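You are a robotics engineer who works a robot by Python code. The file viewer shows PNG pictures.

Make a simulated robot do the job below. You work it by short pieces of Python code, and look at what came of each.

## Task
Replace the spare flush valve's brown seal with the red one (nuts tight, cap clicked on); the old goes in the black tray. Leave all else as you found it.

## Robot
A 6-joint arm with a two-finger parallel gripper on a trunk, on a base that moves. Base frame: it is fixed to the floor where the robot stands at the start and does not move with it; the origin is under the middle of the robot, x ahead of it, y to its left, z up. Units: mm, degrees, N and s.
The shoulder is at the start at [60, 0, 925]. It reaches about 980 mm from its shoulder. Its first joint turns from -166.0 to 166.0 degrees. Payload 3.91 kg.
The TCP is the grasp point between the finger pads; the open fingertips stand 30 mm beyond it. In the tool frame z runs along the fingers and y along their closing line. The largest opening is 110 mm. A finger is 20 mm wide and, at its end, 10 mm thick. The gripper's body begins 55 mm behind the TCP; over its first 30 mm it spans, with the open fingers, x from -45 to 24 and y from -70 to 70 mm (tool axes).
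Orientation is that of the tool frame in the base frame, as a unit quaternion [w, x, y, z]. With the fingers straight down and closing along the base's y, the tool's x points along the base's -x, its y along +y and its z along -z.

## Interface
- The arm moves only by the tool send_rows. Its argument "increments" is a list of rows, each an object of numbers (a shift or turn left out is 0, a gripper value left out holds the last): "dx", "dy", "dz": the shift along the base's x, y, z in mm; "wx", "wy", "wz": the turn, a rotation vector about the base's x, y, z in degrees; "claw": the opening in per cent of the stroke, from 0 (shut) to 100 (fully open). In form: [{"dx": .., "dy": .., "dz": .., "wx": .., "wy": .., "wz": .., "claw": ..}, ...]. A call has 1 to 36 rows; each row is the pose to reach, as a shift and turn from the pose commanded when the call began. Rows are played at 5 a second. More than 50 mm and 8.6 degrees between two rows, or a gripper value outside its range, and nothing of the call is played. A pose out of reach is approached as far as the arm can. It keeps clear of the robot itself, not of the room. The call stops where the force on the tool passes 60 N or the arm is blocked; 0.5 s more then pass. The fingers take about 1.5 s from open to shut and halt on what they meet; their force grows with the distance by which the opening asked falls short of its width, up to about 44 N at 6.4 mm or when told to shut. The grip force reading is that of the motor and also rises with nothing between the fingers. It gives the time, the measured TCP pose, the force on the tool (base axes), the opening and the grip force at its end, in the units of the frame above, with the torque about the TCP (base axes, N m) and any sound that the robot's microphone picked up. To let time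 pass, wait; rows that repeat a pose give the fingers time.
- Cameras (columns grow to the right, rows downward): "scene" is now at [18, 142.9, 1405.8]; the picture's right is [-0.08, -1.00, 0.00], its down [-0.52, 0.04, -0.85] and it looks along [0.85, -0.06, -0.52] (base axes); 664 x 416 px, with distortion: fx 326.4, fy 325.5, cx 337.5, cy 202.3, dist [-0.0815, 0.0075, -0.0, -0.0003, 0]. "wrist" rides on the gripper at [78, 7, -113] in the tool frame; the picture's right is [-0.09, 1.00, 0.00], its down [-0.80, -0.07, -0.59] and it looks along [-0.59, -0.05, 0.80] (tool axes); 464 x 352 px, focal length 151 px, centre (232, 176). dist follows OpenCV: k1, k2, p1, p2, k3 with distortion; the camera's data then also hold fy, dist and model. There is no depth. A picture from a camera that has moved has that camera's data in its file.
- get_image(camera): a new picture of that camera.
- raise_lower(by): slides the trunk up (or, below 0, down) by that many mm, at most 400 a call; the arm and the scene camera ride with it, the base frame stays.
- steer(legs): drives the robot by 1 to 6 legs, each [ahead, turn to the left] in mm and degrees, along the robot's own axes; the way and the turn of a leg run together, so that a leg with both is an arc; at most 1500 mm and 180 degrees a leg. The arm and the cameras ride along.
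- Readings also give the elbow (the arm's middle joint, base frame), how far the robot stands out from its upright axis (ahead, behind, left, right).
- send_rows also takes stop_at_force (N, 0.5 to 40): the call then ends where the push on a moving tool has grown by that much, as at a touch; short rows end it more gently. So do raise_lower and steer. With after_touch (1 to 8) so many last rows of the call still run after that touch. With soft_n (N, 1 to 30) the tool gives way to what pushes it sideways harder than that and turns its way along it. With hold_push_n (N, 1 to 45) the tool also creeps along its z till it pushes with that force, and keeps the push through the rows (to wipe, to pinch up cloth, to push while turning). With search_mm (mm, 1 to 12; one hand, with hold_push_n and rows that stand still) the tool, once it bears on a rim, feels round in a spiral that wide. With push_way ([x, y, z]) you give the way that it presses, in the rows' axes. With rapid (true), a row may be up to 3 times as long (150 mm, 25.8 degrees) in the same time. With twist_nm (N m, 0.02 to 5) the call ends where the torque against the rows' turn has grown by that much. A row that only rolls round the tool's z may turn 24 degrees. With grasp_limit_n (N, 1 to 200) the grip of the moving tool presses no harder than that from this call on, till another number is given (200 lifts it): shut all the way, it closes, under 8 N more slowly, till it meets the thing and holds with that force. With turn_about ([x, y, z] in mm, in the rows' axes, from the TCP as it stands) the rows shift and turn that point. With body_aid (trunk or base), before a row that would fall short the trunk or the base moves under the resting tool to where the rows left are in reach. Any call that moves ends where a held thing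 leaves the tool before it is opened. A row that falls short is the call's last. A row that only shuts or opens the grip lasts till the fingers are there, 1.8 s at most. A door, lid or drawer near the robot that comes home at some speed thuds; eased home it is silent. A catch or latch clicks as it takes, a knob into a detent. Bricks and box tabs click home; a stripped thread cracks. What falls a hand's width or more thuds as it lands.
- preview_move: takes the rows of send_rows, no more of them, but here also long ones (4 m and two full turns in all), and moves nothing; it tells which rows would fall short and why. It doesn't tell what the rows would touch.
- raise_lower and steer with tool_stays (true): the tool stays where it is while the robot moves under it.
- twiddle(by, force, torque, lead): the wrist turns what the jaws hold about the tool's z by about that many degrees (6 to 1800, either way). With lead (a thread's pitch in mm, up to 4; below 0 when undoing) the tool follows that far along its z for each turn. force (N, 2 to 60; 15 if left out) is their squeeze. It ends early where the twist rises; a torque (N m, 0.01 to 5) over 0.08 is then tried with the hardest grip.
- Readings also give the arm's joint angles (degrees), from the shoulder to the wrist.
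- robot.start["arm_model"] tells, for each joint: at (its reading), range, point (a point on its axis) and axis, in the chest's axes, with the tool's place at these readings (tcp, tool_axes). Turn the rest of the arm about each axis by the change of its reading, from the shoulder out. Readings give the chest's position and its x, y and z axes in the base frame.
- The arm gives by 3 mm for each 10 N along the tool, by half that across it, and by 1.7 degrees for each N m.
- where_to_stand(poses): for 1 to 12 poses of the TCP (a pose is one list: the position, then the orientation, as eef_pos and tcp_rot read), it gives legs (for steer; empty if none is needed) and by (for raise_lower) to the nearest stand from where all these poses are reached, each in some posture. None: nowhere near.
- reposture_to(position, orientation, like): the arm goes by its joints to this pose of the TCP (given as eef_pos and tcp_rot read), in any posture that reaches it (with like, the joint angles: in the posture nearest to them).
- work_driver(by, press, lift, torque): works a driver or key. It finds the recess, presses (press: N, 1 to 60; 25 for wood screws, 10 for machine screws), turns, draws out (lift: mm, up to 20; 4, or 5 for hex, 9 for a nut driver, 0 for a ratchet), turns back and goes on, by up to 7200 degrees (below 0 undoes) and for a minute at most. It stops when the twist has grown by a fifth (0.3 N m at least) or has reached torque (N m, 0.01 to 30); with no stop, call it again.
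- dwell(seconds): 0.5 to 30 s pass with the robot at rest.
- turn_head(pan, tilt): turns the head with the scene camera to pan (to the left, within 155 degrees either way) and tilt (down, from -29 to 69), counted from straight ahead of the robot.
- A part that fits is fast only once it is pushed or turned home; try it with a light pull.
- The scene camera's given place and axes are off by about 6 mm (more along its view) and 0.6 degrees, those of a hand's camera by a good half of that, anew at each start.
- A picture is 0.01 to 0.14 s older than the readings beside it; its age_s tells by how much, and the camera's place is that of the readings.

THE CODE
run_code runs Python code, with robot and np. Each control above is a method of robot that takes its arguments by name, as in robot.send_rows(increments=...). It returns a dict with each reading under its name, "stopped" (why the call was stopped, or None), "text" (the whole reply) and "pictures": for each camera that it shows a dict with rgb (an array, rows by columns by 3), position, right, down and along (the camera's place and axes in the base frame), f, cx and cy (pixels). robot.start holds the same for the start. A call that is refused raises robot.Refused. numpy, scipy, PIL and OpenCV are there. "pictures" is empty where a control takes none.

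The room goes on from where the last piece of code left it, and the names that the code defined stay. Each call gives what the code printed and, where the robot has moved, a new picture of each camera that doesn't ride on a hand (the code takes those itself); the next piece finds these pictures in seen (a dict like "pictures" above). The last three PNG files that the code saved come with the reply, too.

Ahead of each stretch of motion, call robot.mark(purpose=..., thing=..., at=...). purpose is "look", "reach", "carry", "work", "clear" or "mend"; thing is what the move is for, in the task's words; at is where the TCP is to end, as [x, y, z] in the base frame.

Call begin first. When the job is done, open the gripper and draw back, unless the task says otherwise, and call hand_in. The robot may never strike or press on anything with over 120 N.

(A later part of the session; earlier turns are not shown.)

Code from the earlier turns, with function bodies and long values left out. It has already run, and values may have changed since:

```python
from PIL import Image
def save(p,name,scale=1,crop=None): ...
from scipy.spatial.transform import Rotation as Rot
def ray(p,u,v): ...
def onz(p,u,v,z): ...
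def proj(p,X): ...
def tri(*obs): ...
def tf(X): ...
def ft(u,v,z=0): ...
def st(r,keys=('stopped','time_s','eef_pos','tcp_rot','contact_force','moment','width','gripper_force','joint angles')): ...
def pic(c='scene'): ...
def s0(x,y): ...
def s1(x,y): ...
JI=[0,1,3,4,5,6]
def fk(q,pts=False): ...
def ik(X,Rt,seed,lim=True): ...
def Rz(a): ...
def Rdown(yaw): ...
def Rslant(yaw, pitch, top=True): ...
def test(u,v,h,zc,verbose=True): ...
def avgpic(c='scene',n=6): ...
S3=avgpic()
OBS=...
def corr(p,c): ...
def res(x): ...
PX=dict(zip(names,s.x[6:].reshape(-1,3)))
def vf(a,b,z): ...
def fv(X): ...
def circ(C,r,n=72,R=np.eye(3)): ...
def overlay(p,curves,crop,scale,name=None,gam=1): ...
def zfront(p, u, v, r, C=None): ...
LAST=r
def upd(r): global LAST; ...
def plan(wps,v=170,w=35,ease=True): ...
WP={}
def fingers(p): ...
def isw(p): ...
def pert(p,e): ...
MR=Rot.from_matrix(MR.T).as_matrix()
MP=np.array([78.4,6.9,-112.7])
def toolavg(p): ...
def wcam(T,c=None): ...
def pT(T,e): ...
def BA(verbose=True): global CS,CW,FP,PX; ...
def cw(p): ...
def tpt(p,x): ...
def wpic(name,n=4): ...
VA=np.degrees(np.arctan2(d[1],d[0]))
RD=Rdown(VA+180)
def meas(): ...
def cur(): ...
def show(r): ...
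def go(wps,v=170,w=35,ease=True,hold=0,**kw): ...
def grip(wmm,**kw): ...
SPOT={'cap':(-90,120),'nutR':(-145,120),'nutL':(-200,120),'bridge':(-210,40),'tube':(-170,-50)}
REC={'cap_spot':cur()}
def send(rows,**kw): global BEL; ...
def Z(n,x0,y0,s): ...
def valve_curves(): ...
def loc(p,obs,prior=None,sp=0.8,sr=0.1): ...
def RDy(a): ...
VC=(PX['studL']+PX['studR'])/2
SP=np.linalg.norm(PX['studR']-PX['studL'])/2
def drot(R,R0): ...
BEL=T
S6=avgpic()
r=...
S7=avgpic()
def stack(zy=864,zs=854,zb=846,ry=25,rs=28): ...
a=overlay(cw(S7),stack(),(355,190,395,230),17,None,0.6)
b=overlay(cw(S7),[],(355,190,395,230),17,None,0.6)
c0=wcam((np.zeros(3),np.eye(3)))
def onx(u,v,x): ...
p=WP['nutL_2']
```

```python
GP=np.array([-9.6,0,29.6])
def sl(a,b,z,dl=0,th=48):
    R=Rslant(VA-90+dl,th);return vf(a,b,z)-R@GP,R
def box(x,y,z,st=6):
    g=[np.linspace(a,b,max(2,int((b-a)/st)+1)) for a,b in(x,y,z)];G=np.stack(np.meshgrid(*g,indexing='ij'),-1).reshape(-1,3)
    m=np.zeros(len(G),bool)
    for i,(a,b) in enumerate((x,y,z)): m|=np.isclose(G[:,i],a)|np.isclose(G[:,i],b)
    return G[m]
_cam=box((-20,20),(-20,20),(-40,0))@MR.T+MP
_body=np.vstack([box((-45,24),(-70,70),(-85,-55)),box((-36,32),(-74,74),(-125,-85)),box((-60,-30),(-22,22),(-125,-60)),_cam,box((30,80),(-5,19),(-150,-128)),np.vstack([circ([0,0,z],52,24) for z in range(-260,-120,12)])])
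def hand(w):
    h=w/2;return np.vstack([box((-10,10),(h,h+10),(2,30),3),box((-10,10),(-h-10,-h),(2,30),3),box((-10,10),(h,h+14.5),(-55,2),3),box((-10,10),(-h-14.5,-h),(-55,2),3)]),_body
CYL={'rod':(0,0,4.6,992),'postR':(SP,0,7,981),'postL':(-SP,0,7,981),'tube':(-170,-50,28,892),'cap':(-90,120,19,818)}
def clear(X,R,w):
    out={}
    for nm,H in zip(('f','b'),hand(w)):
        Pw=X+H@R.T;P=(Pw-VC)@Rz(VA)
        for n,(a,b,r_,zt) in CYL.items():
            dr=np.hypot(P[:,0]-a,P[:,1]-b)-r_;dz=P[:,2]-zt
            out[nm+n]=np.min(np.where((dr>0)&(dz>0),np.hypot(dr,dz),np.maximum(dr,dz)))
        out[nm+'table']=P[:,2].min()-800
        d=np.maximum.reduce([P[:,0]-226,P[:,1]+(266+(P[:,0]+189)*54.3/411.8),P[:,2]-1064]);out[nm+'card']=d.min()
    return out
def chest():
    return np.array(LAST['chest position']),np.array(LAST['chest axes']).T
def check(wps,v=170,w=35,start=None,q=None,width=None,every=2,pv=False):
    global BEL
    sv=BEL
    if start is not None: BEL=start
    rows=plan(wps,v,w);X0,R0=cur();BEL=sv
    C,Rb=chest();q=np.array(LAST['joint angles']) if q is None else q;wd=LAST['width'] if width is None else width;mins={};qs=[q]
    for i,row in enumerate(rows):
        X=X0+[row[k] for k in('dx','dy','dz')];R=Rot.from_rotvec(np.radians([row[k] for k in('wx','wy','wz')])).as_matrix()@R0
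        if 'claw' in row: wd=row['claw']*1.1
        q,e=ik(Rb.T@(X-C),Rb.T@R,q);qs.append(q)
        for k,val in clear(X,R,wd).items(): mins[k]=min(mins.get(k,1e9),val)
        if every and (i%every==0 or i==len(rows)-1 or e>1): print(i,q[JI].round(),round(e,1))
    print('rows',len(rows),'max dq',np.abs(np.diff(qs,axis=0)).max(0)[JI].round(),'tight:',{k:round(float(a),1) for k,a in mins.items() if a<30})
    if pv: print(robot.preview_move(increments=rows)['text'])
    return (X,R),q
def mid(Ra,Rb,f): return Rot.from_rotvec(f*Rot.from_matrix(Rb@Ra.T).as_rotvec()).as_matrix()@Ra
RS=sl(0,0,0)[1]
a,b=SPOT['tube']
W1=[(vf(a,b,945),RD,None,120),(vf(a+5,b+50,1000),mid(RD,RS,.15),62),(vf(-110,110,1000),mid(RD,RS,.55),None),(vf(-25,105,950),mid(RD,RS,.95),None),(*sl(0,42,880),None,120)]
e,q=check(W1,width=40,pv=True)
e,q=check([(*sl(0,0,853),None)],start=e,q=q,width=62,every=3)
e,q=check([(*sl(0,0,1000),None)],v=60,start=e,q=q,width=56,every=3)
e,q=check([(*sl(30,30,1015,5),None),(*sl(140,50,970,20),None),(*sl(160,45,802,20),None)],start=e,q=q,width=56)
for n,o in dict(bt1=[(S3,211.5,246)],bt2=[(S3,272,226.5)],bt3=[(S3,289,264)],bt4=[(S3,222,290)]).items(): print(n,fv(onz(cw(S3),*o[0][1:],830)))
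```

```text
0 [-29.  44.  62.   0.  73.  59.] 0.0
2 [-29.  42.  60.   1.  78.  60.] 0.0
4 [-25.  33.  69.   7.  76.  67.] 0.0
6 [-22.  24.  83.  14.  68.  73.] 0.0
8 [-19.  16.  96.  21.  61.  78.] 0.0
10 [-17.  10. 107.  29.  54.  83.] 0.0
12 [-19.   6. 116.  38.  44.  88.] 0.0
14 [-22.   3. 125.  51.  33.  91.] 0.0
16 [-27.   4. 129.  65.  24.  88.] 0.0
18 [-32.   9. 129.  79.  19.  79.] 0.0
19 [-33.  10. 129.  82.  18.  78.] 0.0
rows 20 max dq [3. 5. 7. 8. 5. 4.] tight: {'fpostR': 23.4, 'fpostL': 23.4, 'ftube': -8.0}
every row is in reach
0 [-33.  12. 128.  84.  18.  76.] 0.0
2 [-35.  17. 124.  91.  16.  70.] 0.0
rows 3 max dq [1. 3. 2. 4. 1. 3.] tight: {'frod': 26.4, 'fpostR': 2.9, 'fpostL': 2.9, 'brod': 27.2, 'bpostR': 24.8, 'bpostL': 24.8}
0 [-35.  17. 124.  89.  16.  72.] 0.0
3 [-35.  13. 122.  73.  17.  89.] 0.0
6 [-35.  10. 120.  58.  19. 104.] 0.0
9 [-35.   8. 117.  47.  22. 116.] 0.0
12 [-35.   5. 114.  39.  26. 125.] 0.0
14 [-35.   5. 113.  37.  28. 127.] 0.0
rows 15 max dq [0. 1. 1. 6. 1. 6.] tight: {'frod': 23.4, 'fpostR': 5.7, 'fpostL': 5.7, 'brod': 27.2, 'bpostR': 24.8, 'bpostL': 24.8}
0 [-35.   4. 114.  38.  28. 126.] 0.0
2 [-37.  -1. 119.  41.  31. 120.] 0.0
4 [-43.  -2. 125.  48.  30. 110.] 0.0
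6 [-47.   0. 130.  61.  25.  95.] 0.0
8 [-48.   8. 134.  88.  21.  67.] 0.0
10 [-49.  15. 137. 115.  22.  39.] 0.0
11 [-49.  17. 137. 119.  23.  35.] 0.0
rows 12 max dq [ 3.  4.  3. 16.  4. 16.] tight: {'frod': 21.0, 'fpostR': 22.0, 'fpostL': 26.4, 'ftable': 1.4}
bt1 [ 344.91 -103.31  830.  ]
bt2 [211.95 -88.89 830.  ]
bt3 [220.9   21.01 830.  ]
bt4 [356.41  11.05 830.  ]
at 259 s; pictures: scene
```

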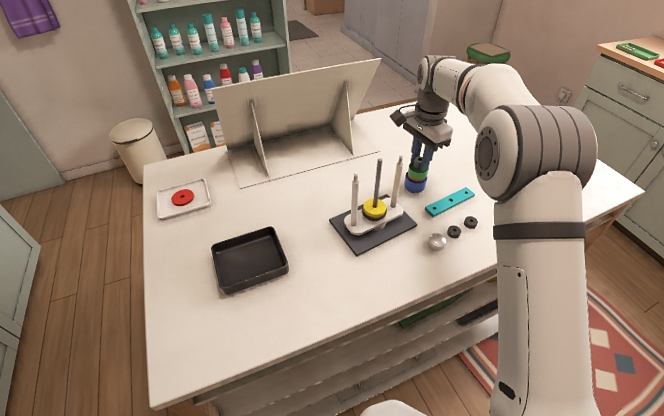

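```python
robot.mark(purpose='clear',thing='grey tube with its three rings',at=list(vf(*SPOT['tube'],945)))
r=grip(40)
robot.mark(purpose='reach',thing='yellow washer',at=list(sl(0,0,853)[0]))
W1[-1]=(*sl(0,30,882),None,120)
r=go(W1)
p=wpic('y_pre');save(p,'w.png',3)
def vc2(): return [[PX[k]] for k in('A','B','C','D','studL','studR','rod')]
overlay(cw(p),vc2()+stack(863,851.3,843.7)+fingers(p),(150,50,320,205),7,'o1.png',0.8)
```

```text
t 260.7 stop None meas [-170.67  -51.53  903.4 ] bel [-170.    -50.    903.55] drot [ 0.   -0.   -0.12] F [ 0.23 -0.75 -0.2 ] M [0.01 0.01 0.  ] w 39.6 g 0.1 q [-29.3, 44.8, 0.0, 62.2, -0.1, 73.0, 59.3]
   >> mean force: [0.07, 0.09, 0.12]
t 265.5 stop None meas [ -2.28  41.83 910.8 ] bel [ -0.    42.67 910.42] drot [0.12 0.2  0.03] F [ 0.81 -0.41 -0.2 ] M [0.02 0.02 0.  ] w 61.6 g 0.1 q [-33.3, 10.9, 0.0, 126.5, 78.1, 17.9, 81.8]
at 265 s; pictures: scene, w.png, o1.png
```

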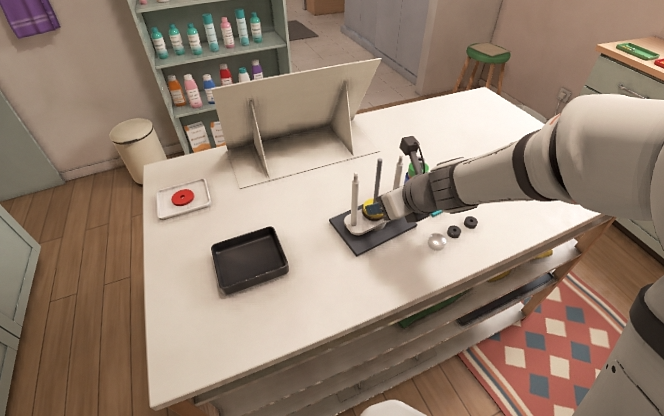

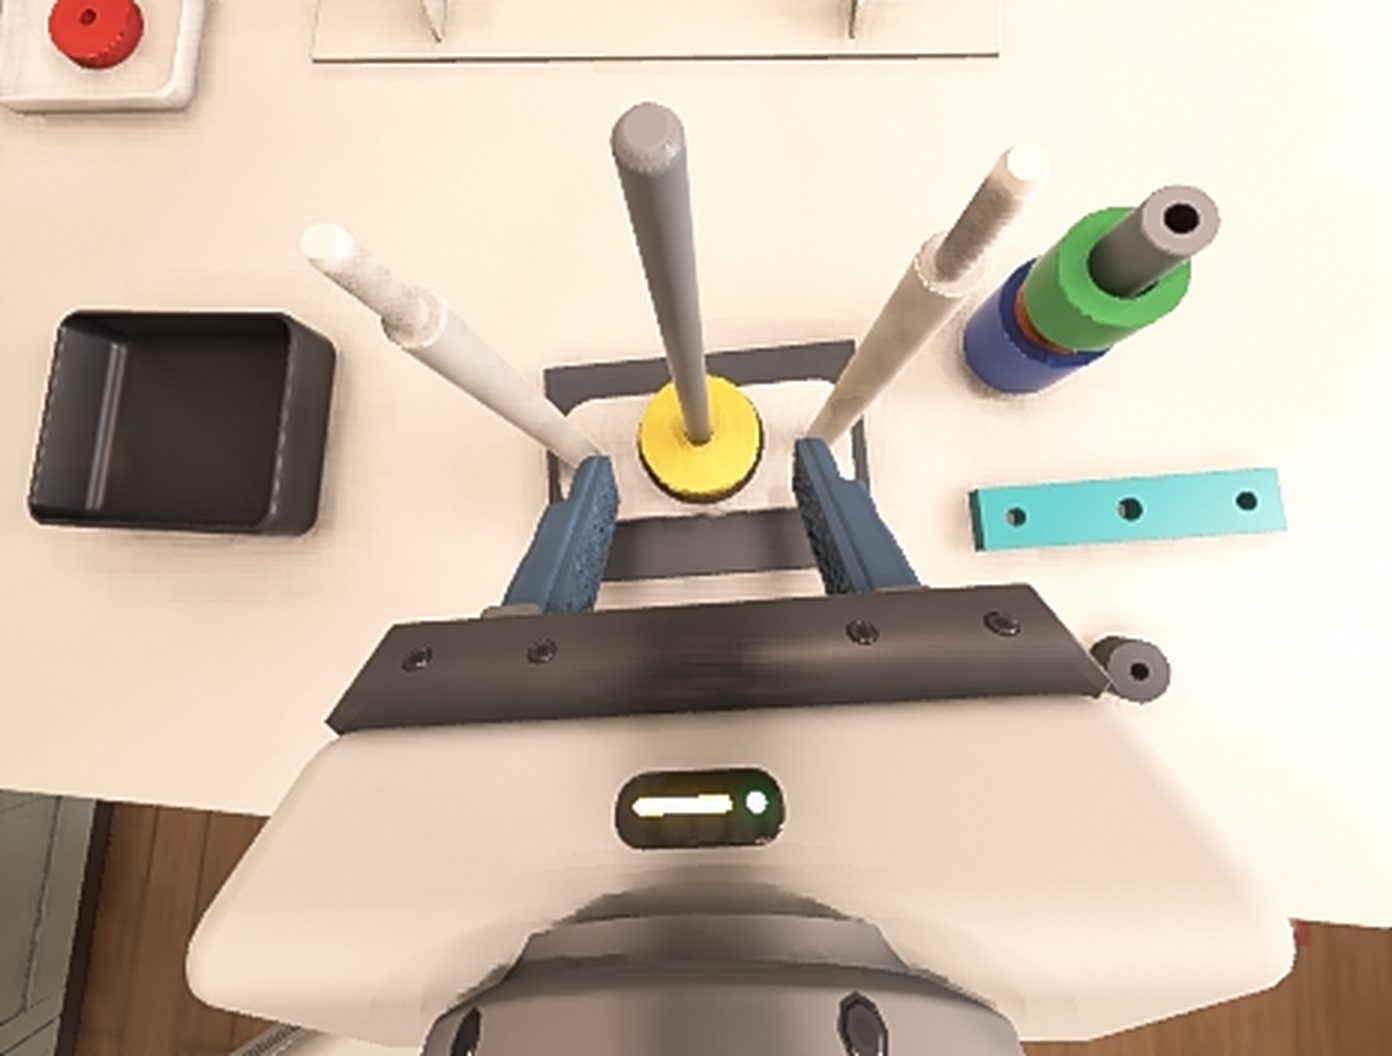

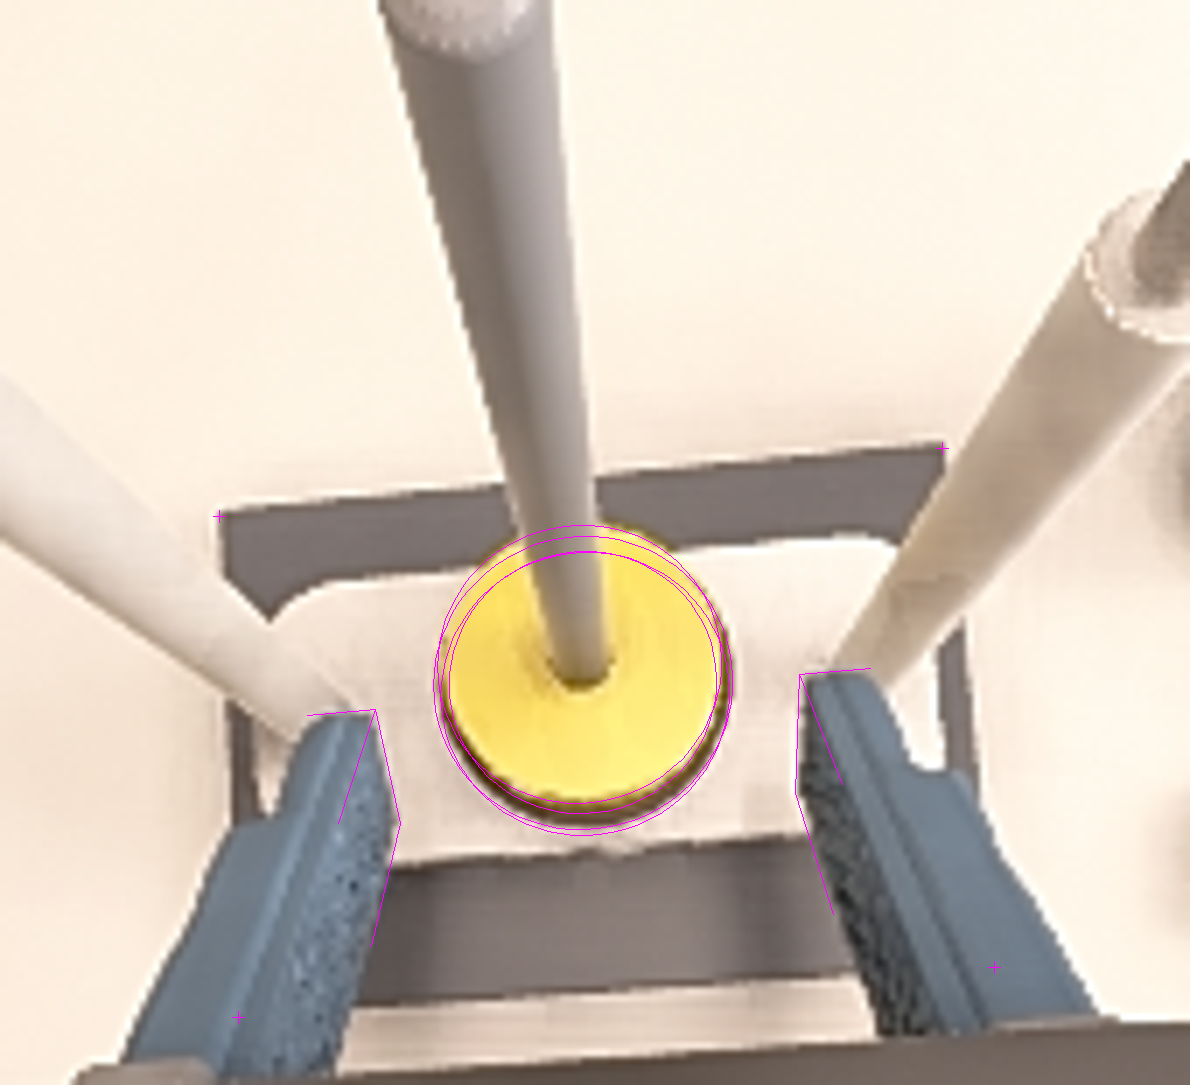

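```python
def tiles(p,names,half=16,scale=12,gam=1.6,name='t.png'):
    c=cw(p);ims=[];org={}
    for n in names:
        X=PX[n] if isinstance(n,str) else n
        u,v=proj(c,X);x0=int(np.clip(round(u)-half,0,p['rgb'].shape[1]-2*half));y0=int(np.clip(round(v)-half,0,p['rgb'].shape[0]-2*half))
        ims.append(np.array(overlay(c,[[X]],(x0,y0,x0+2*half,y0+2*half),scale,None,gam)));org[n if isinstance(n,str) else len(ims)-1]=(x0,y0,len(ims)-1)
    W=2*half*scale
    while len(ims)%3: ims.append(ims[0]*0)
    Image.fromarray(np.vstack([np.hstack(ims[i:i+3]) for i in range(0,len(ims),3)])).save(name)
    def f(n,x,y):
        x0,y0,i=org[n];return (p,x0+(x-W*(i%3))/scale,y0+(y-W*(i//3))/scale)
    return f
tz=tiles(WP['y_pre'],['studR','rod','studL','C','D','red'],gam=2.5)
```

```text
at 265 s; pictures: t.png
```

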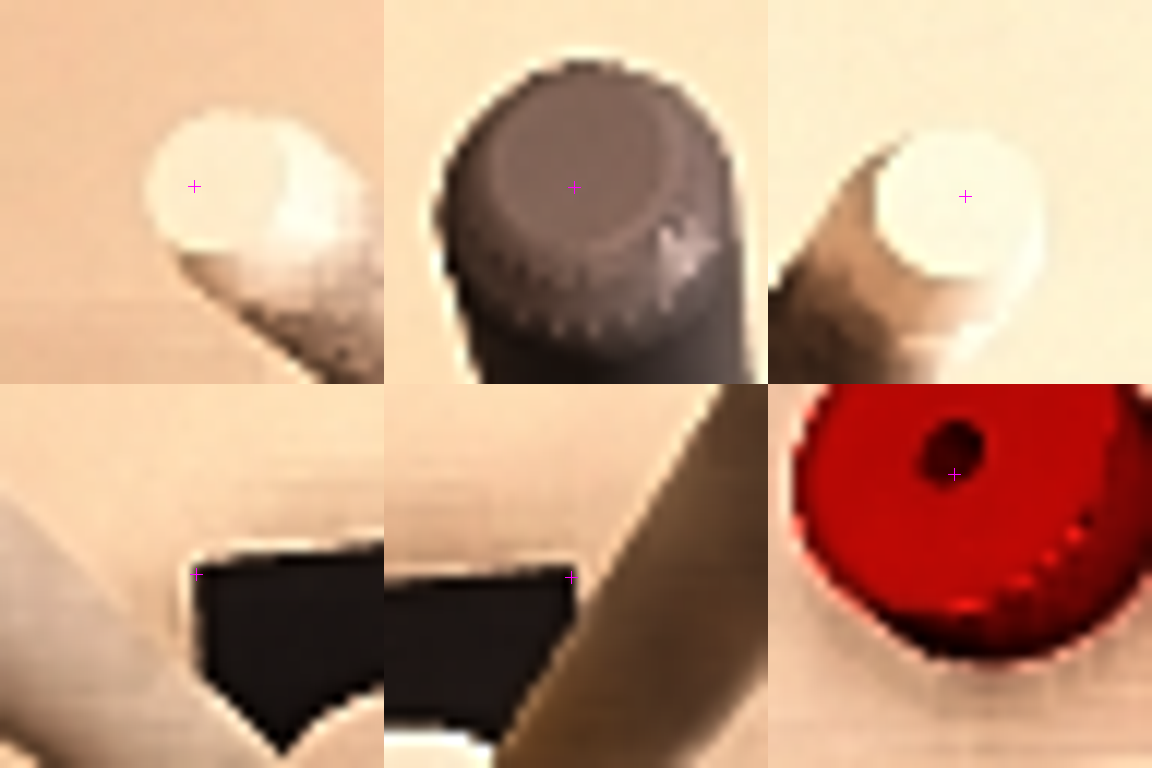

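```python
for n,xy in dict(studR=(216,180),rod=(579,158),studL=(951,203),C=(193,566),D=(577,566),red=(952,452)).items(): OBS[n].append(tz(n,*xy))
z=Z('tube_pre',185,50,8)
for n,xy in dict(B=(49,121),C=(662,45),studR=(350,451),rod=(403,998)).items(): OBS[n].append(z(*xy))
z=Z('tube_held',185,50,8)
for n,xy in dict(B=(17,114),C=(688,31),studR=(345,507),rod=(406,1145)).items(): OBS[n].append(z(*xy))
s=BA()
p=WP['y_pre'];print(fv(p['T'][0]+p['T'][1]@GP),drot(p['T'][1],RS))
overlay(cw(p),vc2()+stack(863,851.3,843.7)+fingers(p),(190,105,280,185),12,'o1.png',0.8)
```

```text
CS [-1.52  3.51  4.55 -0.03  0.35  0.45] CW [-2.23 -2.85  2.51 -0.21 -0.14  0.16] FP [-0.14  0.83 -0.47] rms 0.5676746631166267 max 2.0508327798490558
sd [1.34 0.91 1.86 0.06 0.11 0.09 0.21 0.26 0.56 0.06 0.07 0.08 0.3  0.15 0.11]
['cap_pre'] [  -0.87   -2.53 1073.63] [-0.19  0.4  -0.18 -0.01  0.01  0.01]
['cap_at'] [  -0.06    1.09 1009.54] [-0.12  0.1  -0.06 -0.02 -0.01 -0.06]
['cap_up'] [  -0.76   -0.32 1033.9 ] [-1.    0.5  -0.02 -0.01 -0.03  0.03]
['nutL_pre'] [ -53.83   -0.53 1022.46] [ 0.15 -0.16 -0.28 -0.03  0.02 -0.  ]
['y_pre'] [ -1.71  42.37 910.82] [ 0.54  0.39  0.49  0.06 -0.02  0.03]
['nutR_pre'] [  54.62    0.32 1021.39] [-0.81  0.02  0.26  0.02  0.    0.03]
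['nutR_at'] [  53.25   -0.91 1000.51] [ 0.45 -0.46 -0.21  0.01  0.03 -0.01]
['nutR_1'] [  54.35   -0.37 1001.46] [ 0.29 -0.52 -0.03  0.02  0.01  0.01]
['tube_pre'] [  0.18  -0.02 991.88] [ 0.61 -0.12  0.1   0.02 -0.01 -0.  ]
['tube_held'] [ -1.06   0.17 967.16] [ 0.17 -0.28 -0.08 -0.   -0.01  0.02]
['W3'] [-175.25  379.15 1061.14] [-0.46  0.31  0.16  0.01  0.04 -0.09]
['cap_down'] [-89.73 120.79 829.82] [ 0.21 -0.24 -0.2   0.   -0.01  0.01]
['nutR_2'] [  55.35    0.1  1011.48] [-0.32 -0.05  0.14 -0.02  0.04 -0.01]
studL [-54.78  -0.14 980.91] [0.31 0.31 0.55]
studR [ 54.47  -0.13 980.73] [0.22 0.24 0.51]
A [-83.7   58.53 809.91] [0.43 0.4  0.81]
B [ 83.21  58.51 810.6 ] [0.37 0.33 0.83]
C [ 83.85 -58.98 809.82] [0.34 0.37 0.95]
D [-84.43 -59.38 810.22] [0.59 0.46 0.98]
red [ 367.49 -315.16  811.52] [0.98 1.42 0.96]
cardTL [-189.53 -266.25 1062.77] [1.19 0.87 0.78]
cardTR [ 221.9  -321.26 1063.36] [1.27 1.22 0.85]
br++ [ 71.21  15.35 967.78] [0.27 0.29 0.66]
br+- [ 71.39 -15.63 968.49] [0.3  0.3  0.82]
rod [ -0.28  -0.35 992.51] [0.24 0.24 0.52]
[ -1.8   29.74 882.38] [0.08 0.21 0.06]
at 265 s; pictures: o1.png
```

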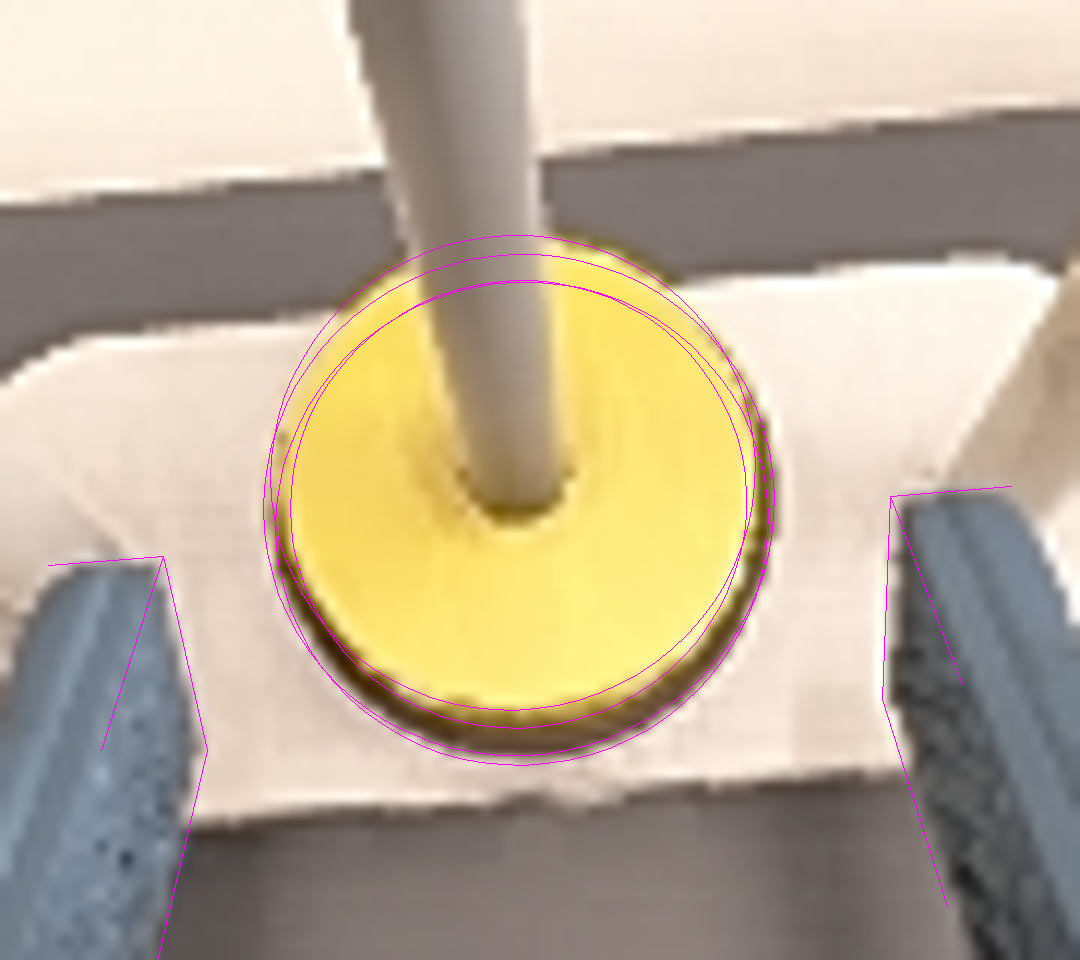

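```python
VC=(PX['studL']+PX['studR']+PX['rod'])/3;VC[2]=0
BEL=WP['y_pre']['T']
def apex(T): return fv(T[0]+T[1]@GP)
r=go([(*sl(0,20,873),60),(*sl(0,0,853.5),None)],v=25,ease=False,stop_at_force=6)
p=wpic('y_at');print(apex(p['T']))
overlay(cw(p),vc2()+stack(863,851.3,843.7,rs=27.5)+fingers(p),(150,90,320,205),7,'o1.png',0.8)
save(avgpic(),'s.png',8,(330,130,450,260))
```

```text
t 267.7 stop None meas [  0.53  11.73 883.  ] bel [  0.    12.67 881.92] drot [ 0.18  0.25 -0.14] F [ 0.67 -0.08 -0.4 ] M [-0.01 -0.02  0.02] w 59.7 g 0.1 q [-35.4, 16.9, 0.0, 123.7, 89.2, 16.2, 71.8]
[  0.02   0.45 853.77]
at 268 s; pictures: scene, o1.png, s.png
```

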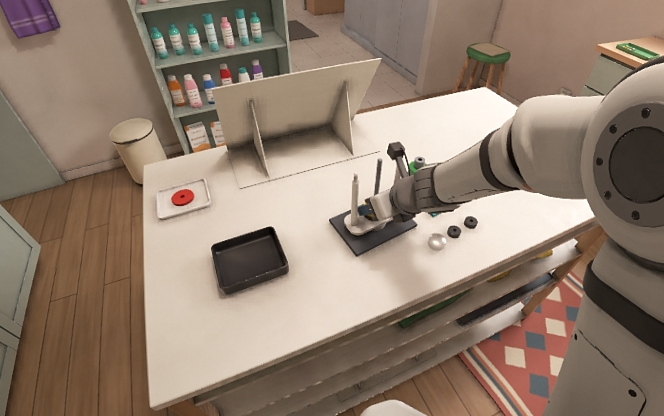

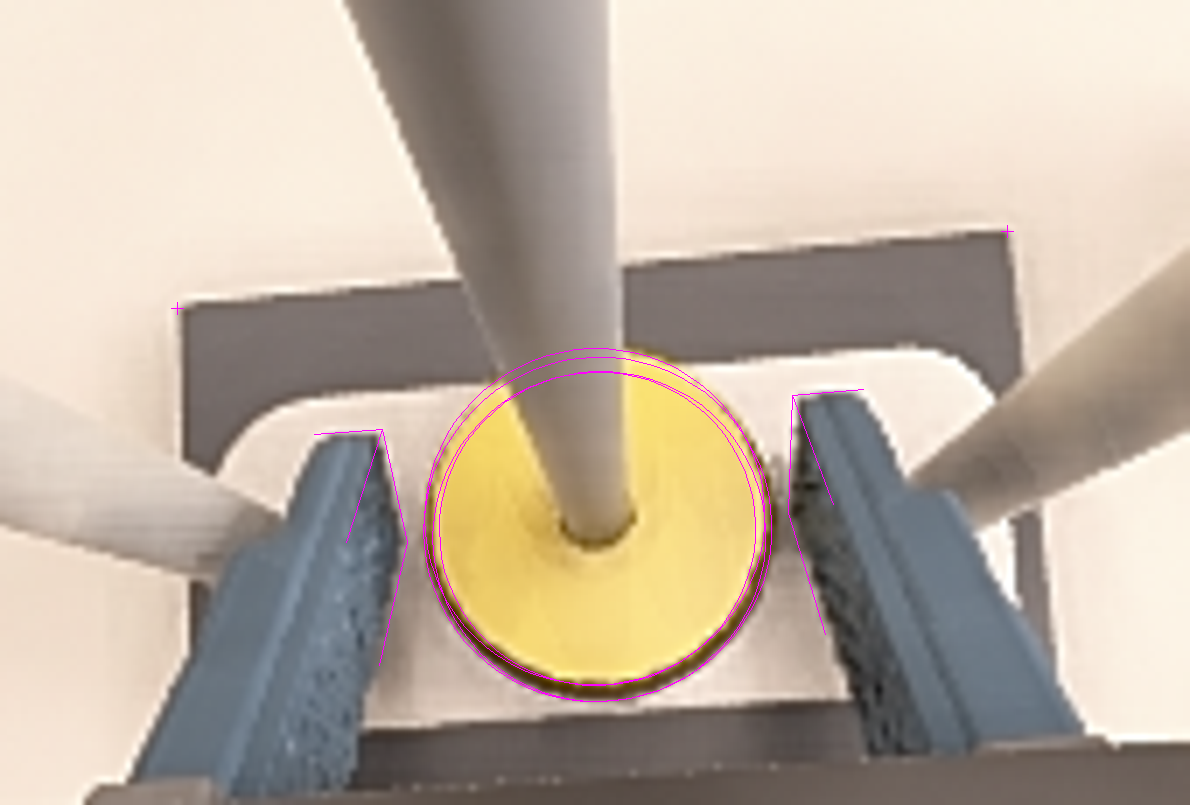

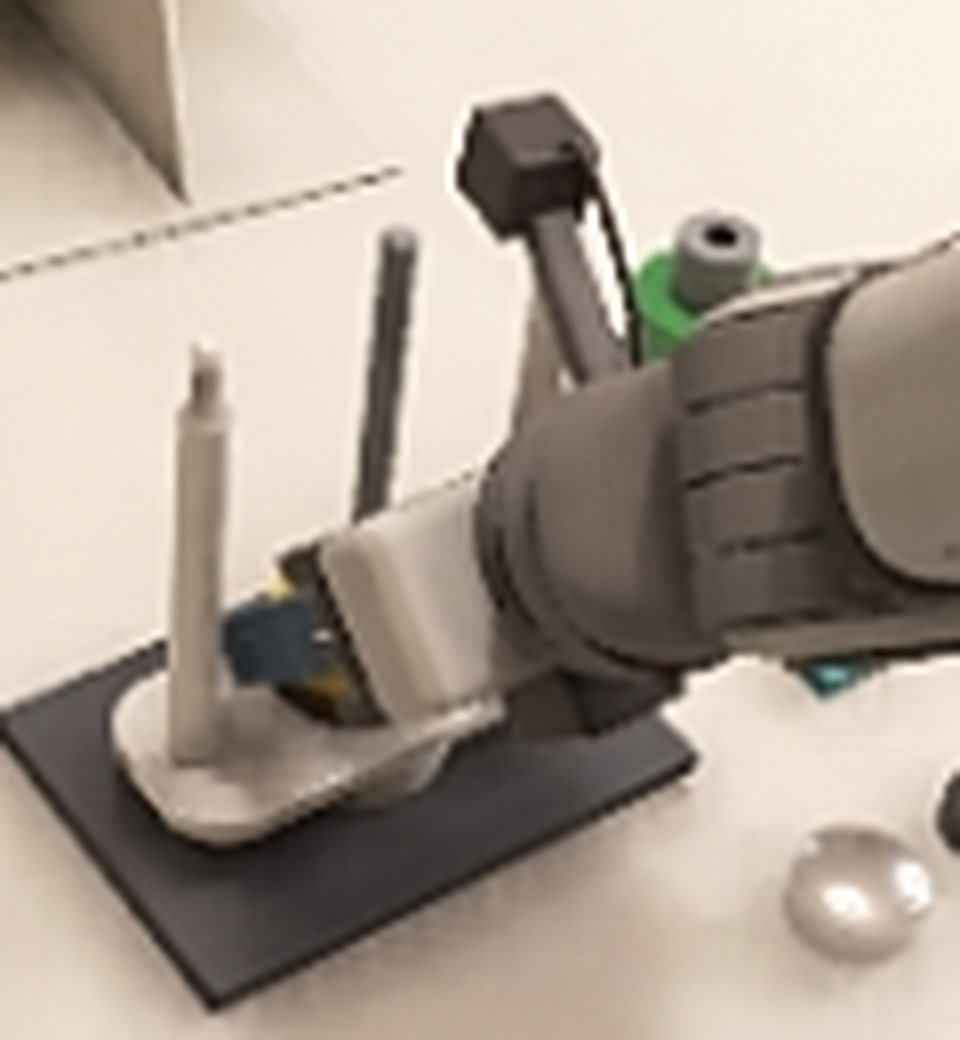

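```python
robot.mark(purpose='carry',thing='yellow washer',at=list(sl(150,50,802,20)[0]))
r=grip(0)
p=wpic('y_held');REC['y_seat']=cur()
a=overlay(cw(p),[],(185,115,285,200),7,None,0.8)
if 47<r['width']<52:
    r=go([(*sl(0,0,1002),None)],v=25,ease=False,stop_at_force=10)
    p=wpic('y_up');print(apex(p['T']))
    b=overlay(cw(p),[[PX['rod']]],(185,115,285,200),7,None,0.8)
    Image.fromarray(np.hstack([a,b])).save('o1.png')
    save(avgpic(),'s.png',7,(330,90,450,260))
else: a.save('o1.png')
```

```text
t 268.9 stop None meas [ -0.02  13.63 882.6 ] bel [  0.    12.67 881.92] drot [-0.11 -0.2  -0.17] F [1.02 0.29 1.3 ] M [-0.01 -0.04 -0.03] w 48.7 g 44.1 q [-35.3, 16.8, 0.0, 123.8, 89.8, 16.4, 71.6]
   >> mean force: [0.16, 0.02, 0.26]
t 275.3 stop None meas [   0.89   11.73 1031.3 ] bel [   0.     12.67 1030.42] drot [-0.11 -0.2  -0.17] F [ 0.91  0.48 -0.8 ] M [ 0.02 -0.02 -0.04] w 48.7 g 44.3 q [-35.5, 4.7, 0.0, 112.8, 36.6, 28.0, 128.2]
[   1.94   -0.21 1002.49]
at 275 s; pictures: scene, o1.png, s.png
```

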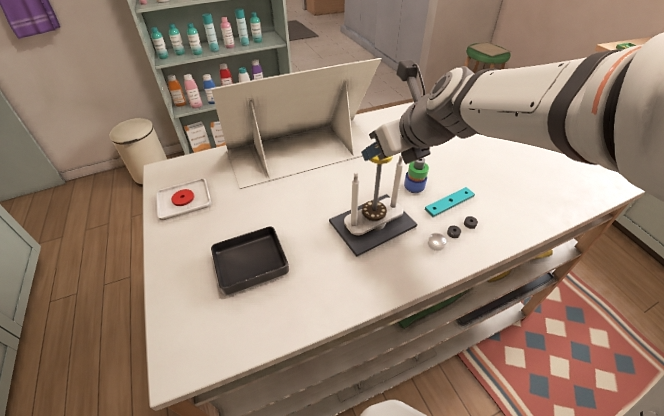

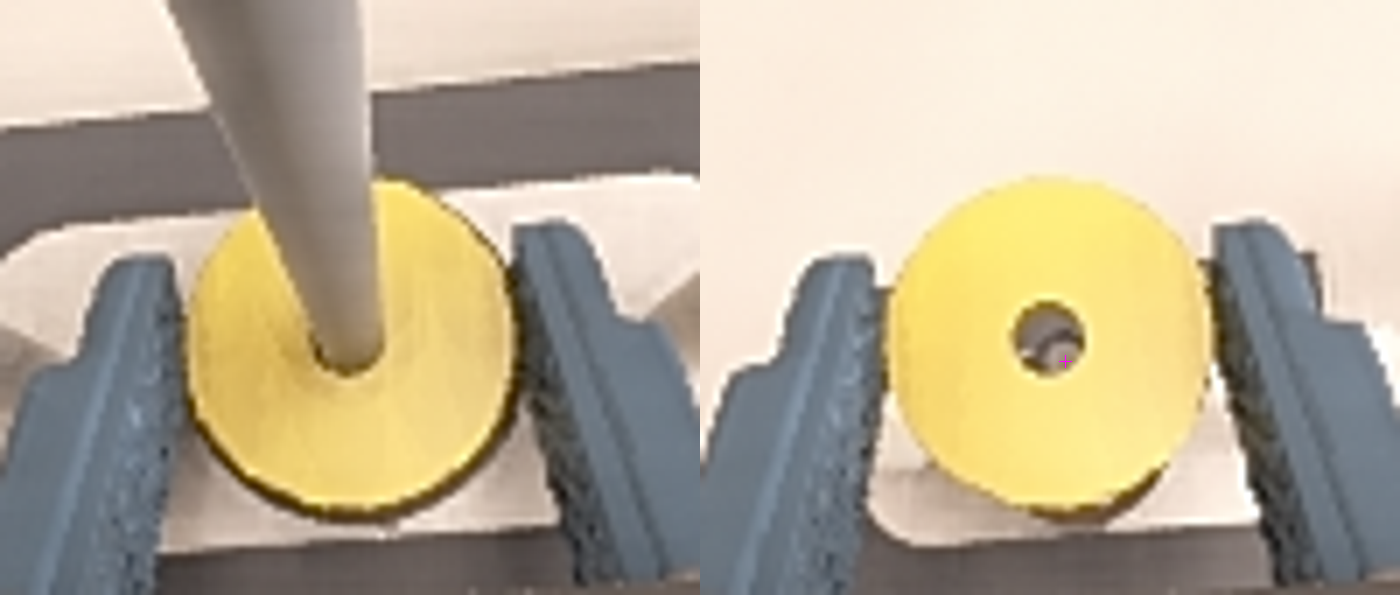

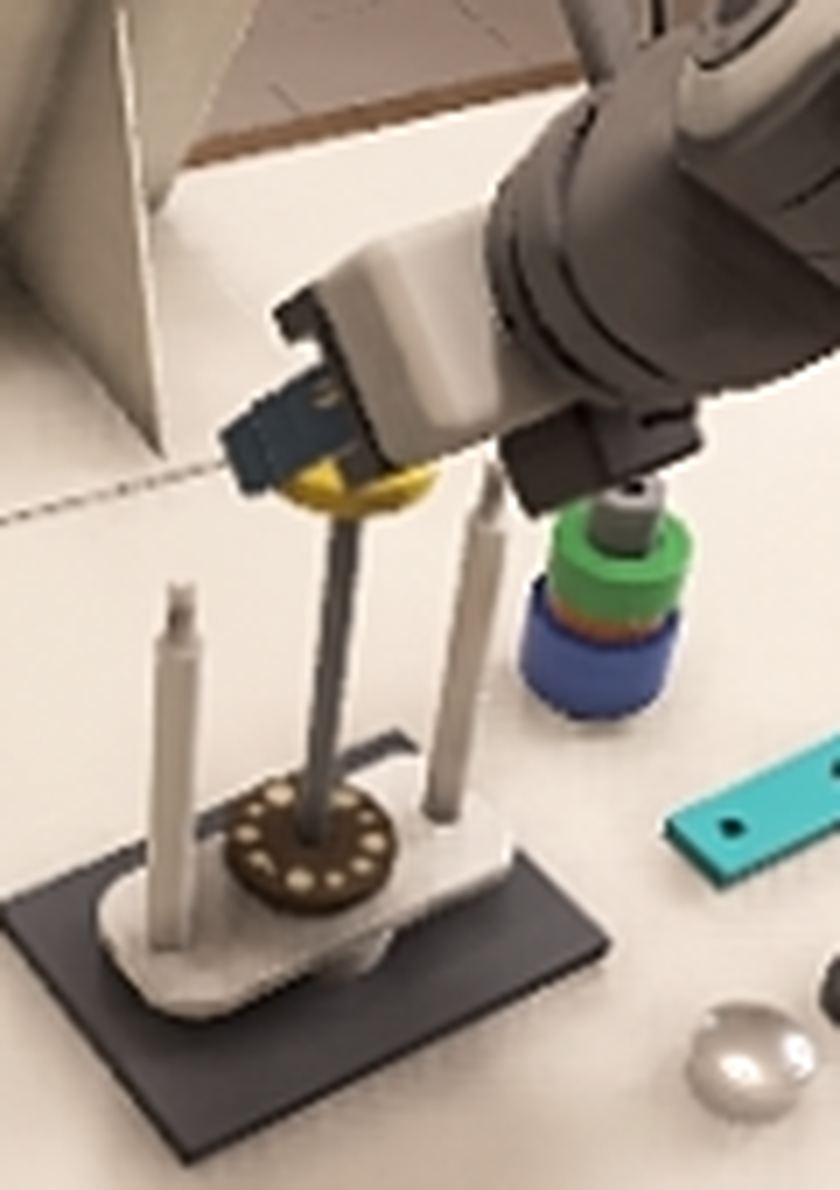

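```python
YS=(145,60,20)
Wy=[(*sl(15,25,1012,3),None),(*sl(110,60,985,16),None),(*sl(YS[0],YS[1],900,YS[2]),None),(*sl(YS[0],YS[1],810,YS[2]),None)]
e,q=check(Wy,every=3)
r=go(Wy,v=160)
r=go([(*sl(YS[0],YS[1],796,YS[2]),None)],v=10,ease=False,stop_at_force=3)
p=wpic('y_down');print(apex(p['T']),apex(BEL));save(p,'w.png',3)
```

```text
0 [-35.   4. 114.  37.  29. 127.] 0.0
3 [-39.  -3. 123.  44.  31. 115.] 0.0
6 [-45.  -1. 131.  62.  25.  94.] 0.0
9 [-46.  10. 138. 100.  22.  52.] 0.0
11 [-46.  14. 139. 113.  24.  38.] 0.0
rows 12 max dq [ 2.  4.  3. 14.  3. 15.] tight: {'frod': 20.6, 'fpostR': 25.4, 'fpostL': 29.1, 'ftable': 9.4}
t 278.2 stop None meas [141.39  72.77 837.7 ] bel [140.67  71.91 838.42] drot [ 0.22 -0.21 -0.14] F [ 0.44 -0.05  0.2 ] M [-0.02  0.04  0.02] w 48.7 g 43.9 q [-46.4, 14.2, 0.0, 138.7, 112.8, 23.8, 39.2]
t 280.0 stop stopped in row 7: the force on the tool changed by as much as was asked; the commanded pose now lies on the row's line, as far along as the tool got meas [142.18  73.44 829.3 ] bel [140.67  71.91 829.31] drot [ 0.08 -0.19 -0.11] F [-0.06  0.28  1.3 ] M [-0.04 -0.06  0.02] w 48.7 g 44.3 q [-46.3, 15.5, 0.0, 139.1, 115.9, 24.6, 35.6]
   >> stopped in row 7: the force on the tool changed by as much as was asked; the commanded pose now lies on the row's line, as far along as the tool got
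[146.37  61.34 800.91] [145.    60.   800.88]
at 280 s; pictures: scene, w.png
```

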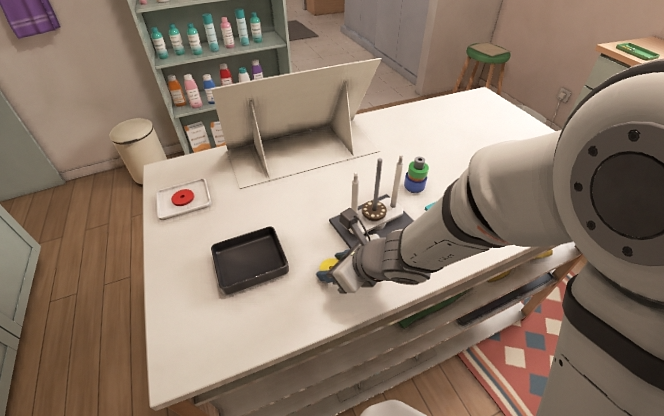

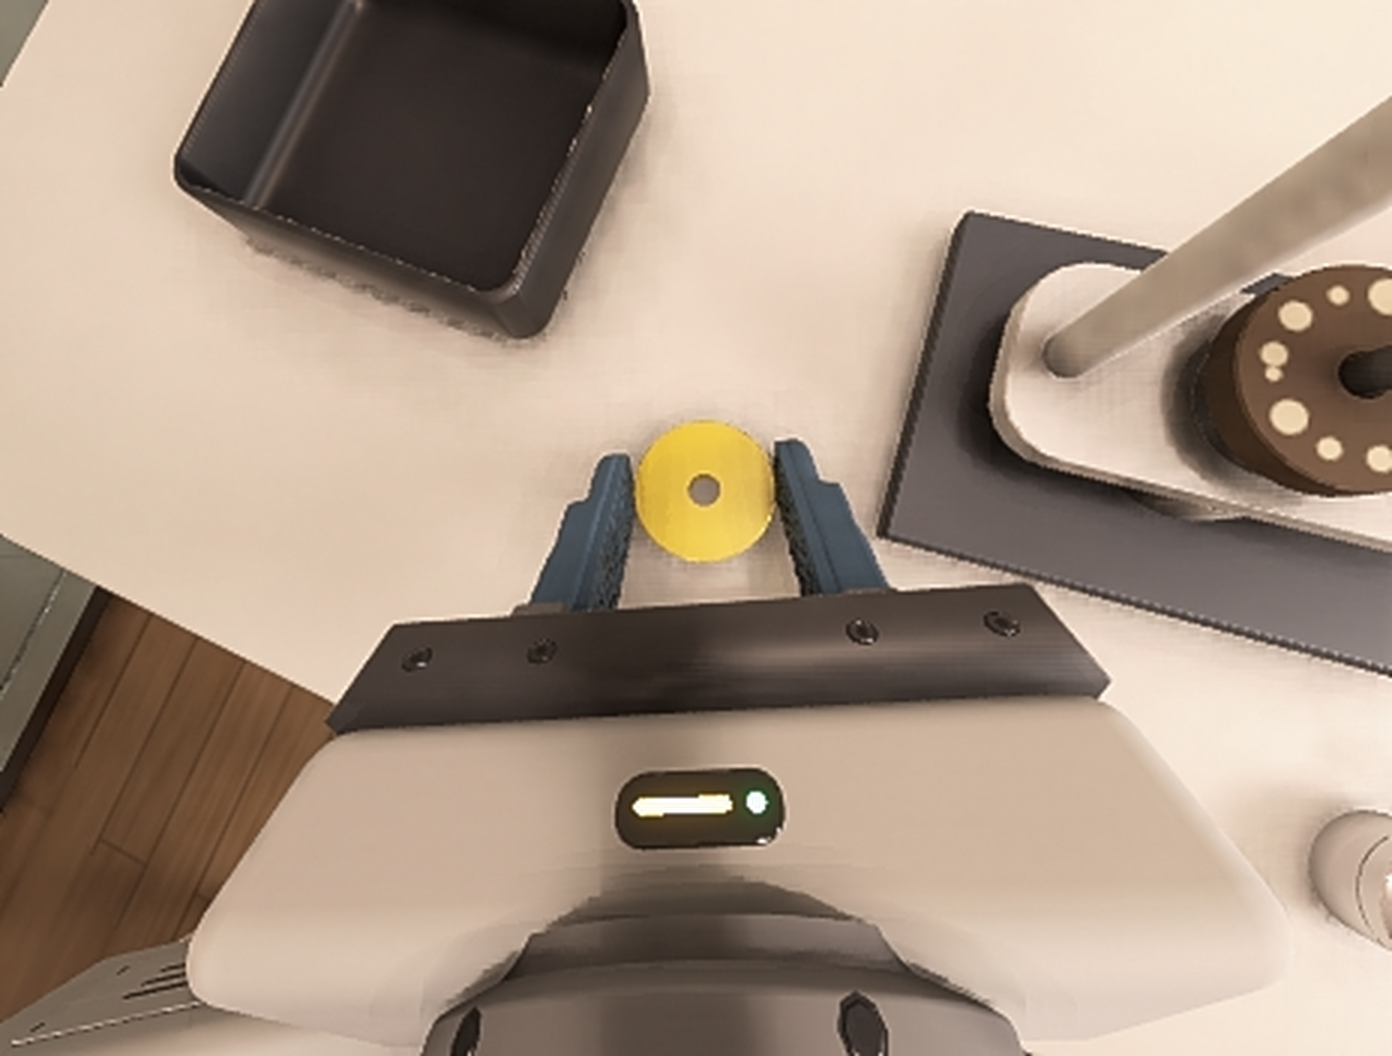

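```python
REC['y_spot']=cur()
robot.mark(purpose='clear',thing='yellow washer',at=list(sl(YS[0]-5,YS[1]+14,830,YS[2])[0]))
r=grip(63)
robot.mark(purpose='reach',thing='brown seal',at=list(sl(0,0,844.5)[0]))
Wb=[(*sl(YS[0]-5,YS[1]+14,830,YS[2]),None,100),(*sl(90,75,880,13),None),(*sl(15,55,890,2),None),(*sl(0,30,876),None,100)]
e,q=check(Wb,every=3)
r=go(Wb,v=160)
p=wpic('b_pre');print(apex(p['T']))
tz=tiles(p,['studR','rod','studL','C','D','red'],gam=2.5)
overlay(cw(p),vc2()+[circ(vf(0,0,852.3),27.5),circ(vf(0,0,844.3),27.5)]+fingers(p),(170,100,300,200),8,'o1.png',0.8)
```

```text
t 280.6 stop None meas [142.18  73.44 829.1 ] bel [140.67  71.91 829.31] drot [ 0.08 -0.19 -0.11] F [0.36 0.36 0.4 ] M [ 0.    0.   -0.01] w 63.8 g 0.1 q [-46.3, 15.5, 0.0, 139.1, 116.0, 24.6, 35.5]
   >> mean force: [0.12, -0.22, 0.36]
0 [-46.  15. 139. 115.  24.  36.] 0.0
3 [-41.   6. 138.  93.  22.  60.] 0.0
6 [-34.   6. 132.  79.  20.  79.] 0.0
9 [-33.  12. 127.  82.  18.  78.] 0.0
rows 10 max dq [ 3.  3.  3. 10.  1. 11.] tight: {'fpostR': 12.8, 'fpostL': 12.8, 'ftable': 4.5}
t 283.0 stop None meas [  0.64  43.85 905.2 ] bel [  0.    42.67 904.42] drot [-0.14 -0.45 -0.22] F [ 0.4  -0.85 -0.8 ] M [ 0.01  0.04 -0.03] w 63.8 g 0.1 q [-33.4, 11.3, 0.0, 127.3, 81.6, 17.9, 78.6]
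[  1.15  31.57 876.5 ]
at 283 s; pictures: scene, t.png, o1.png
```

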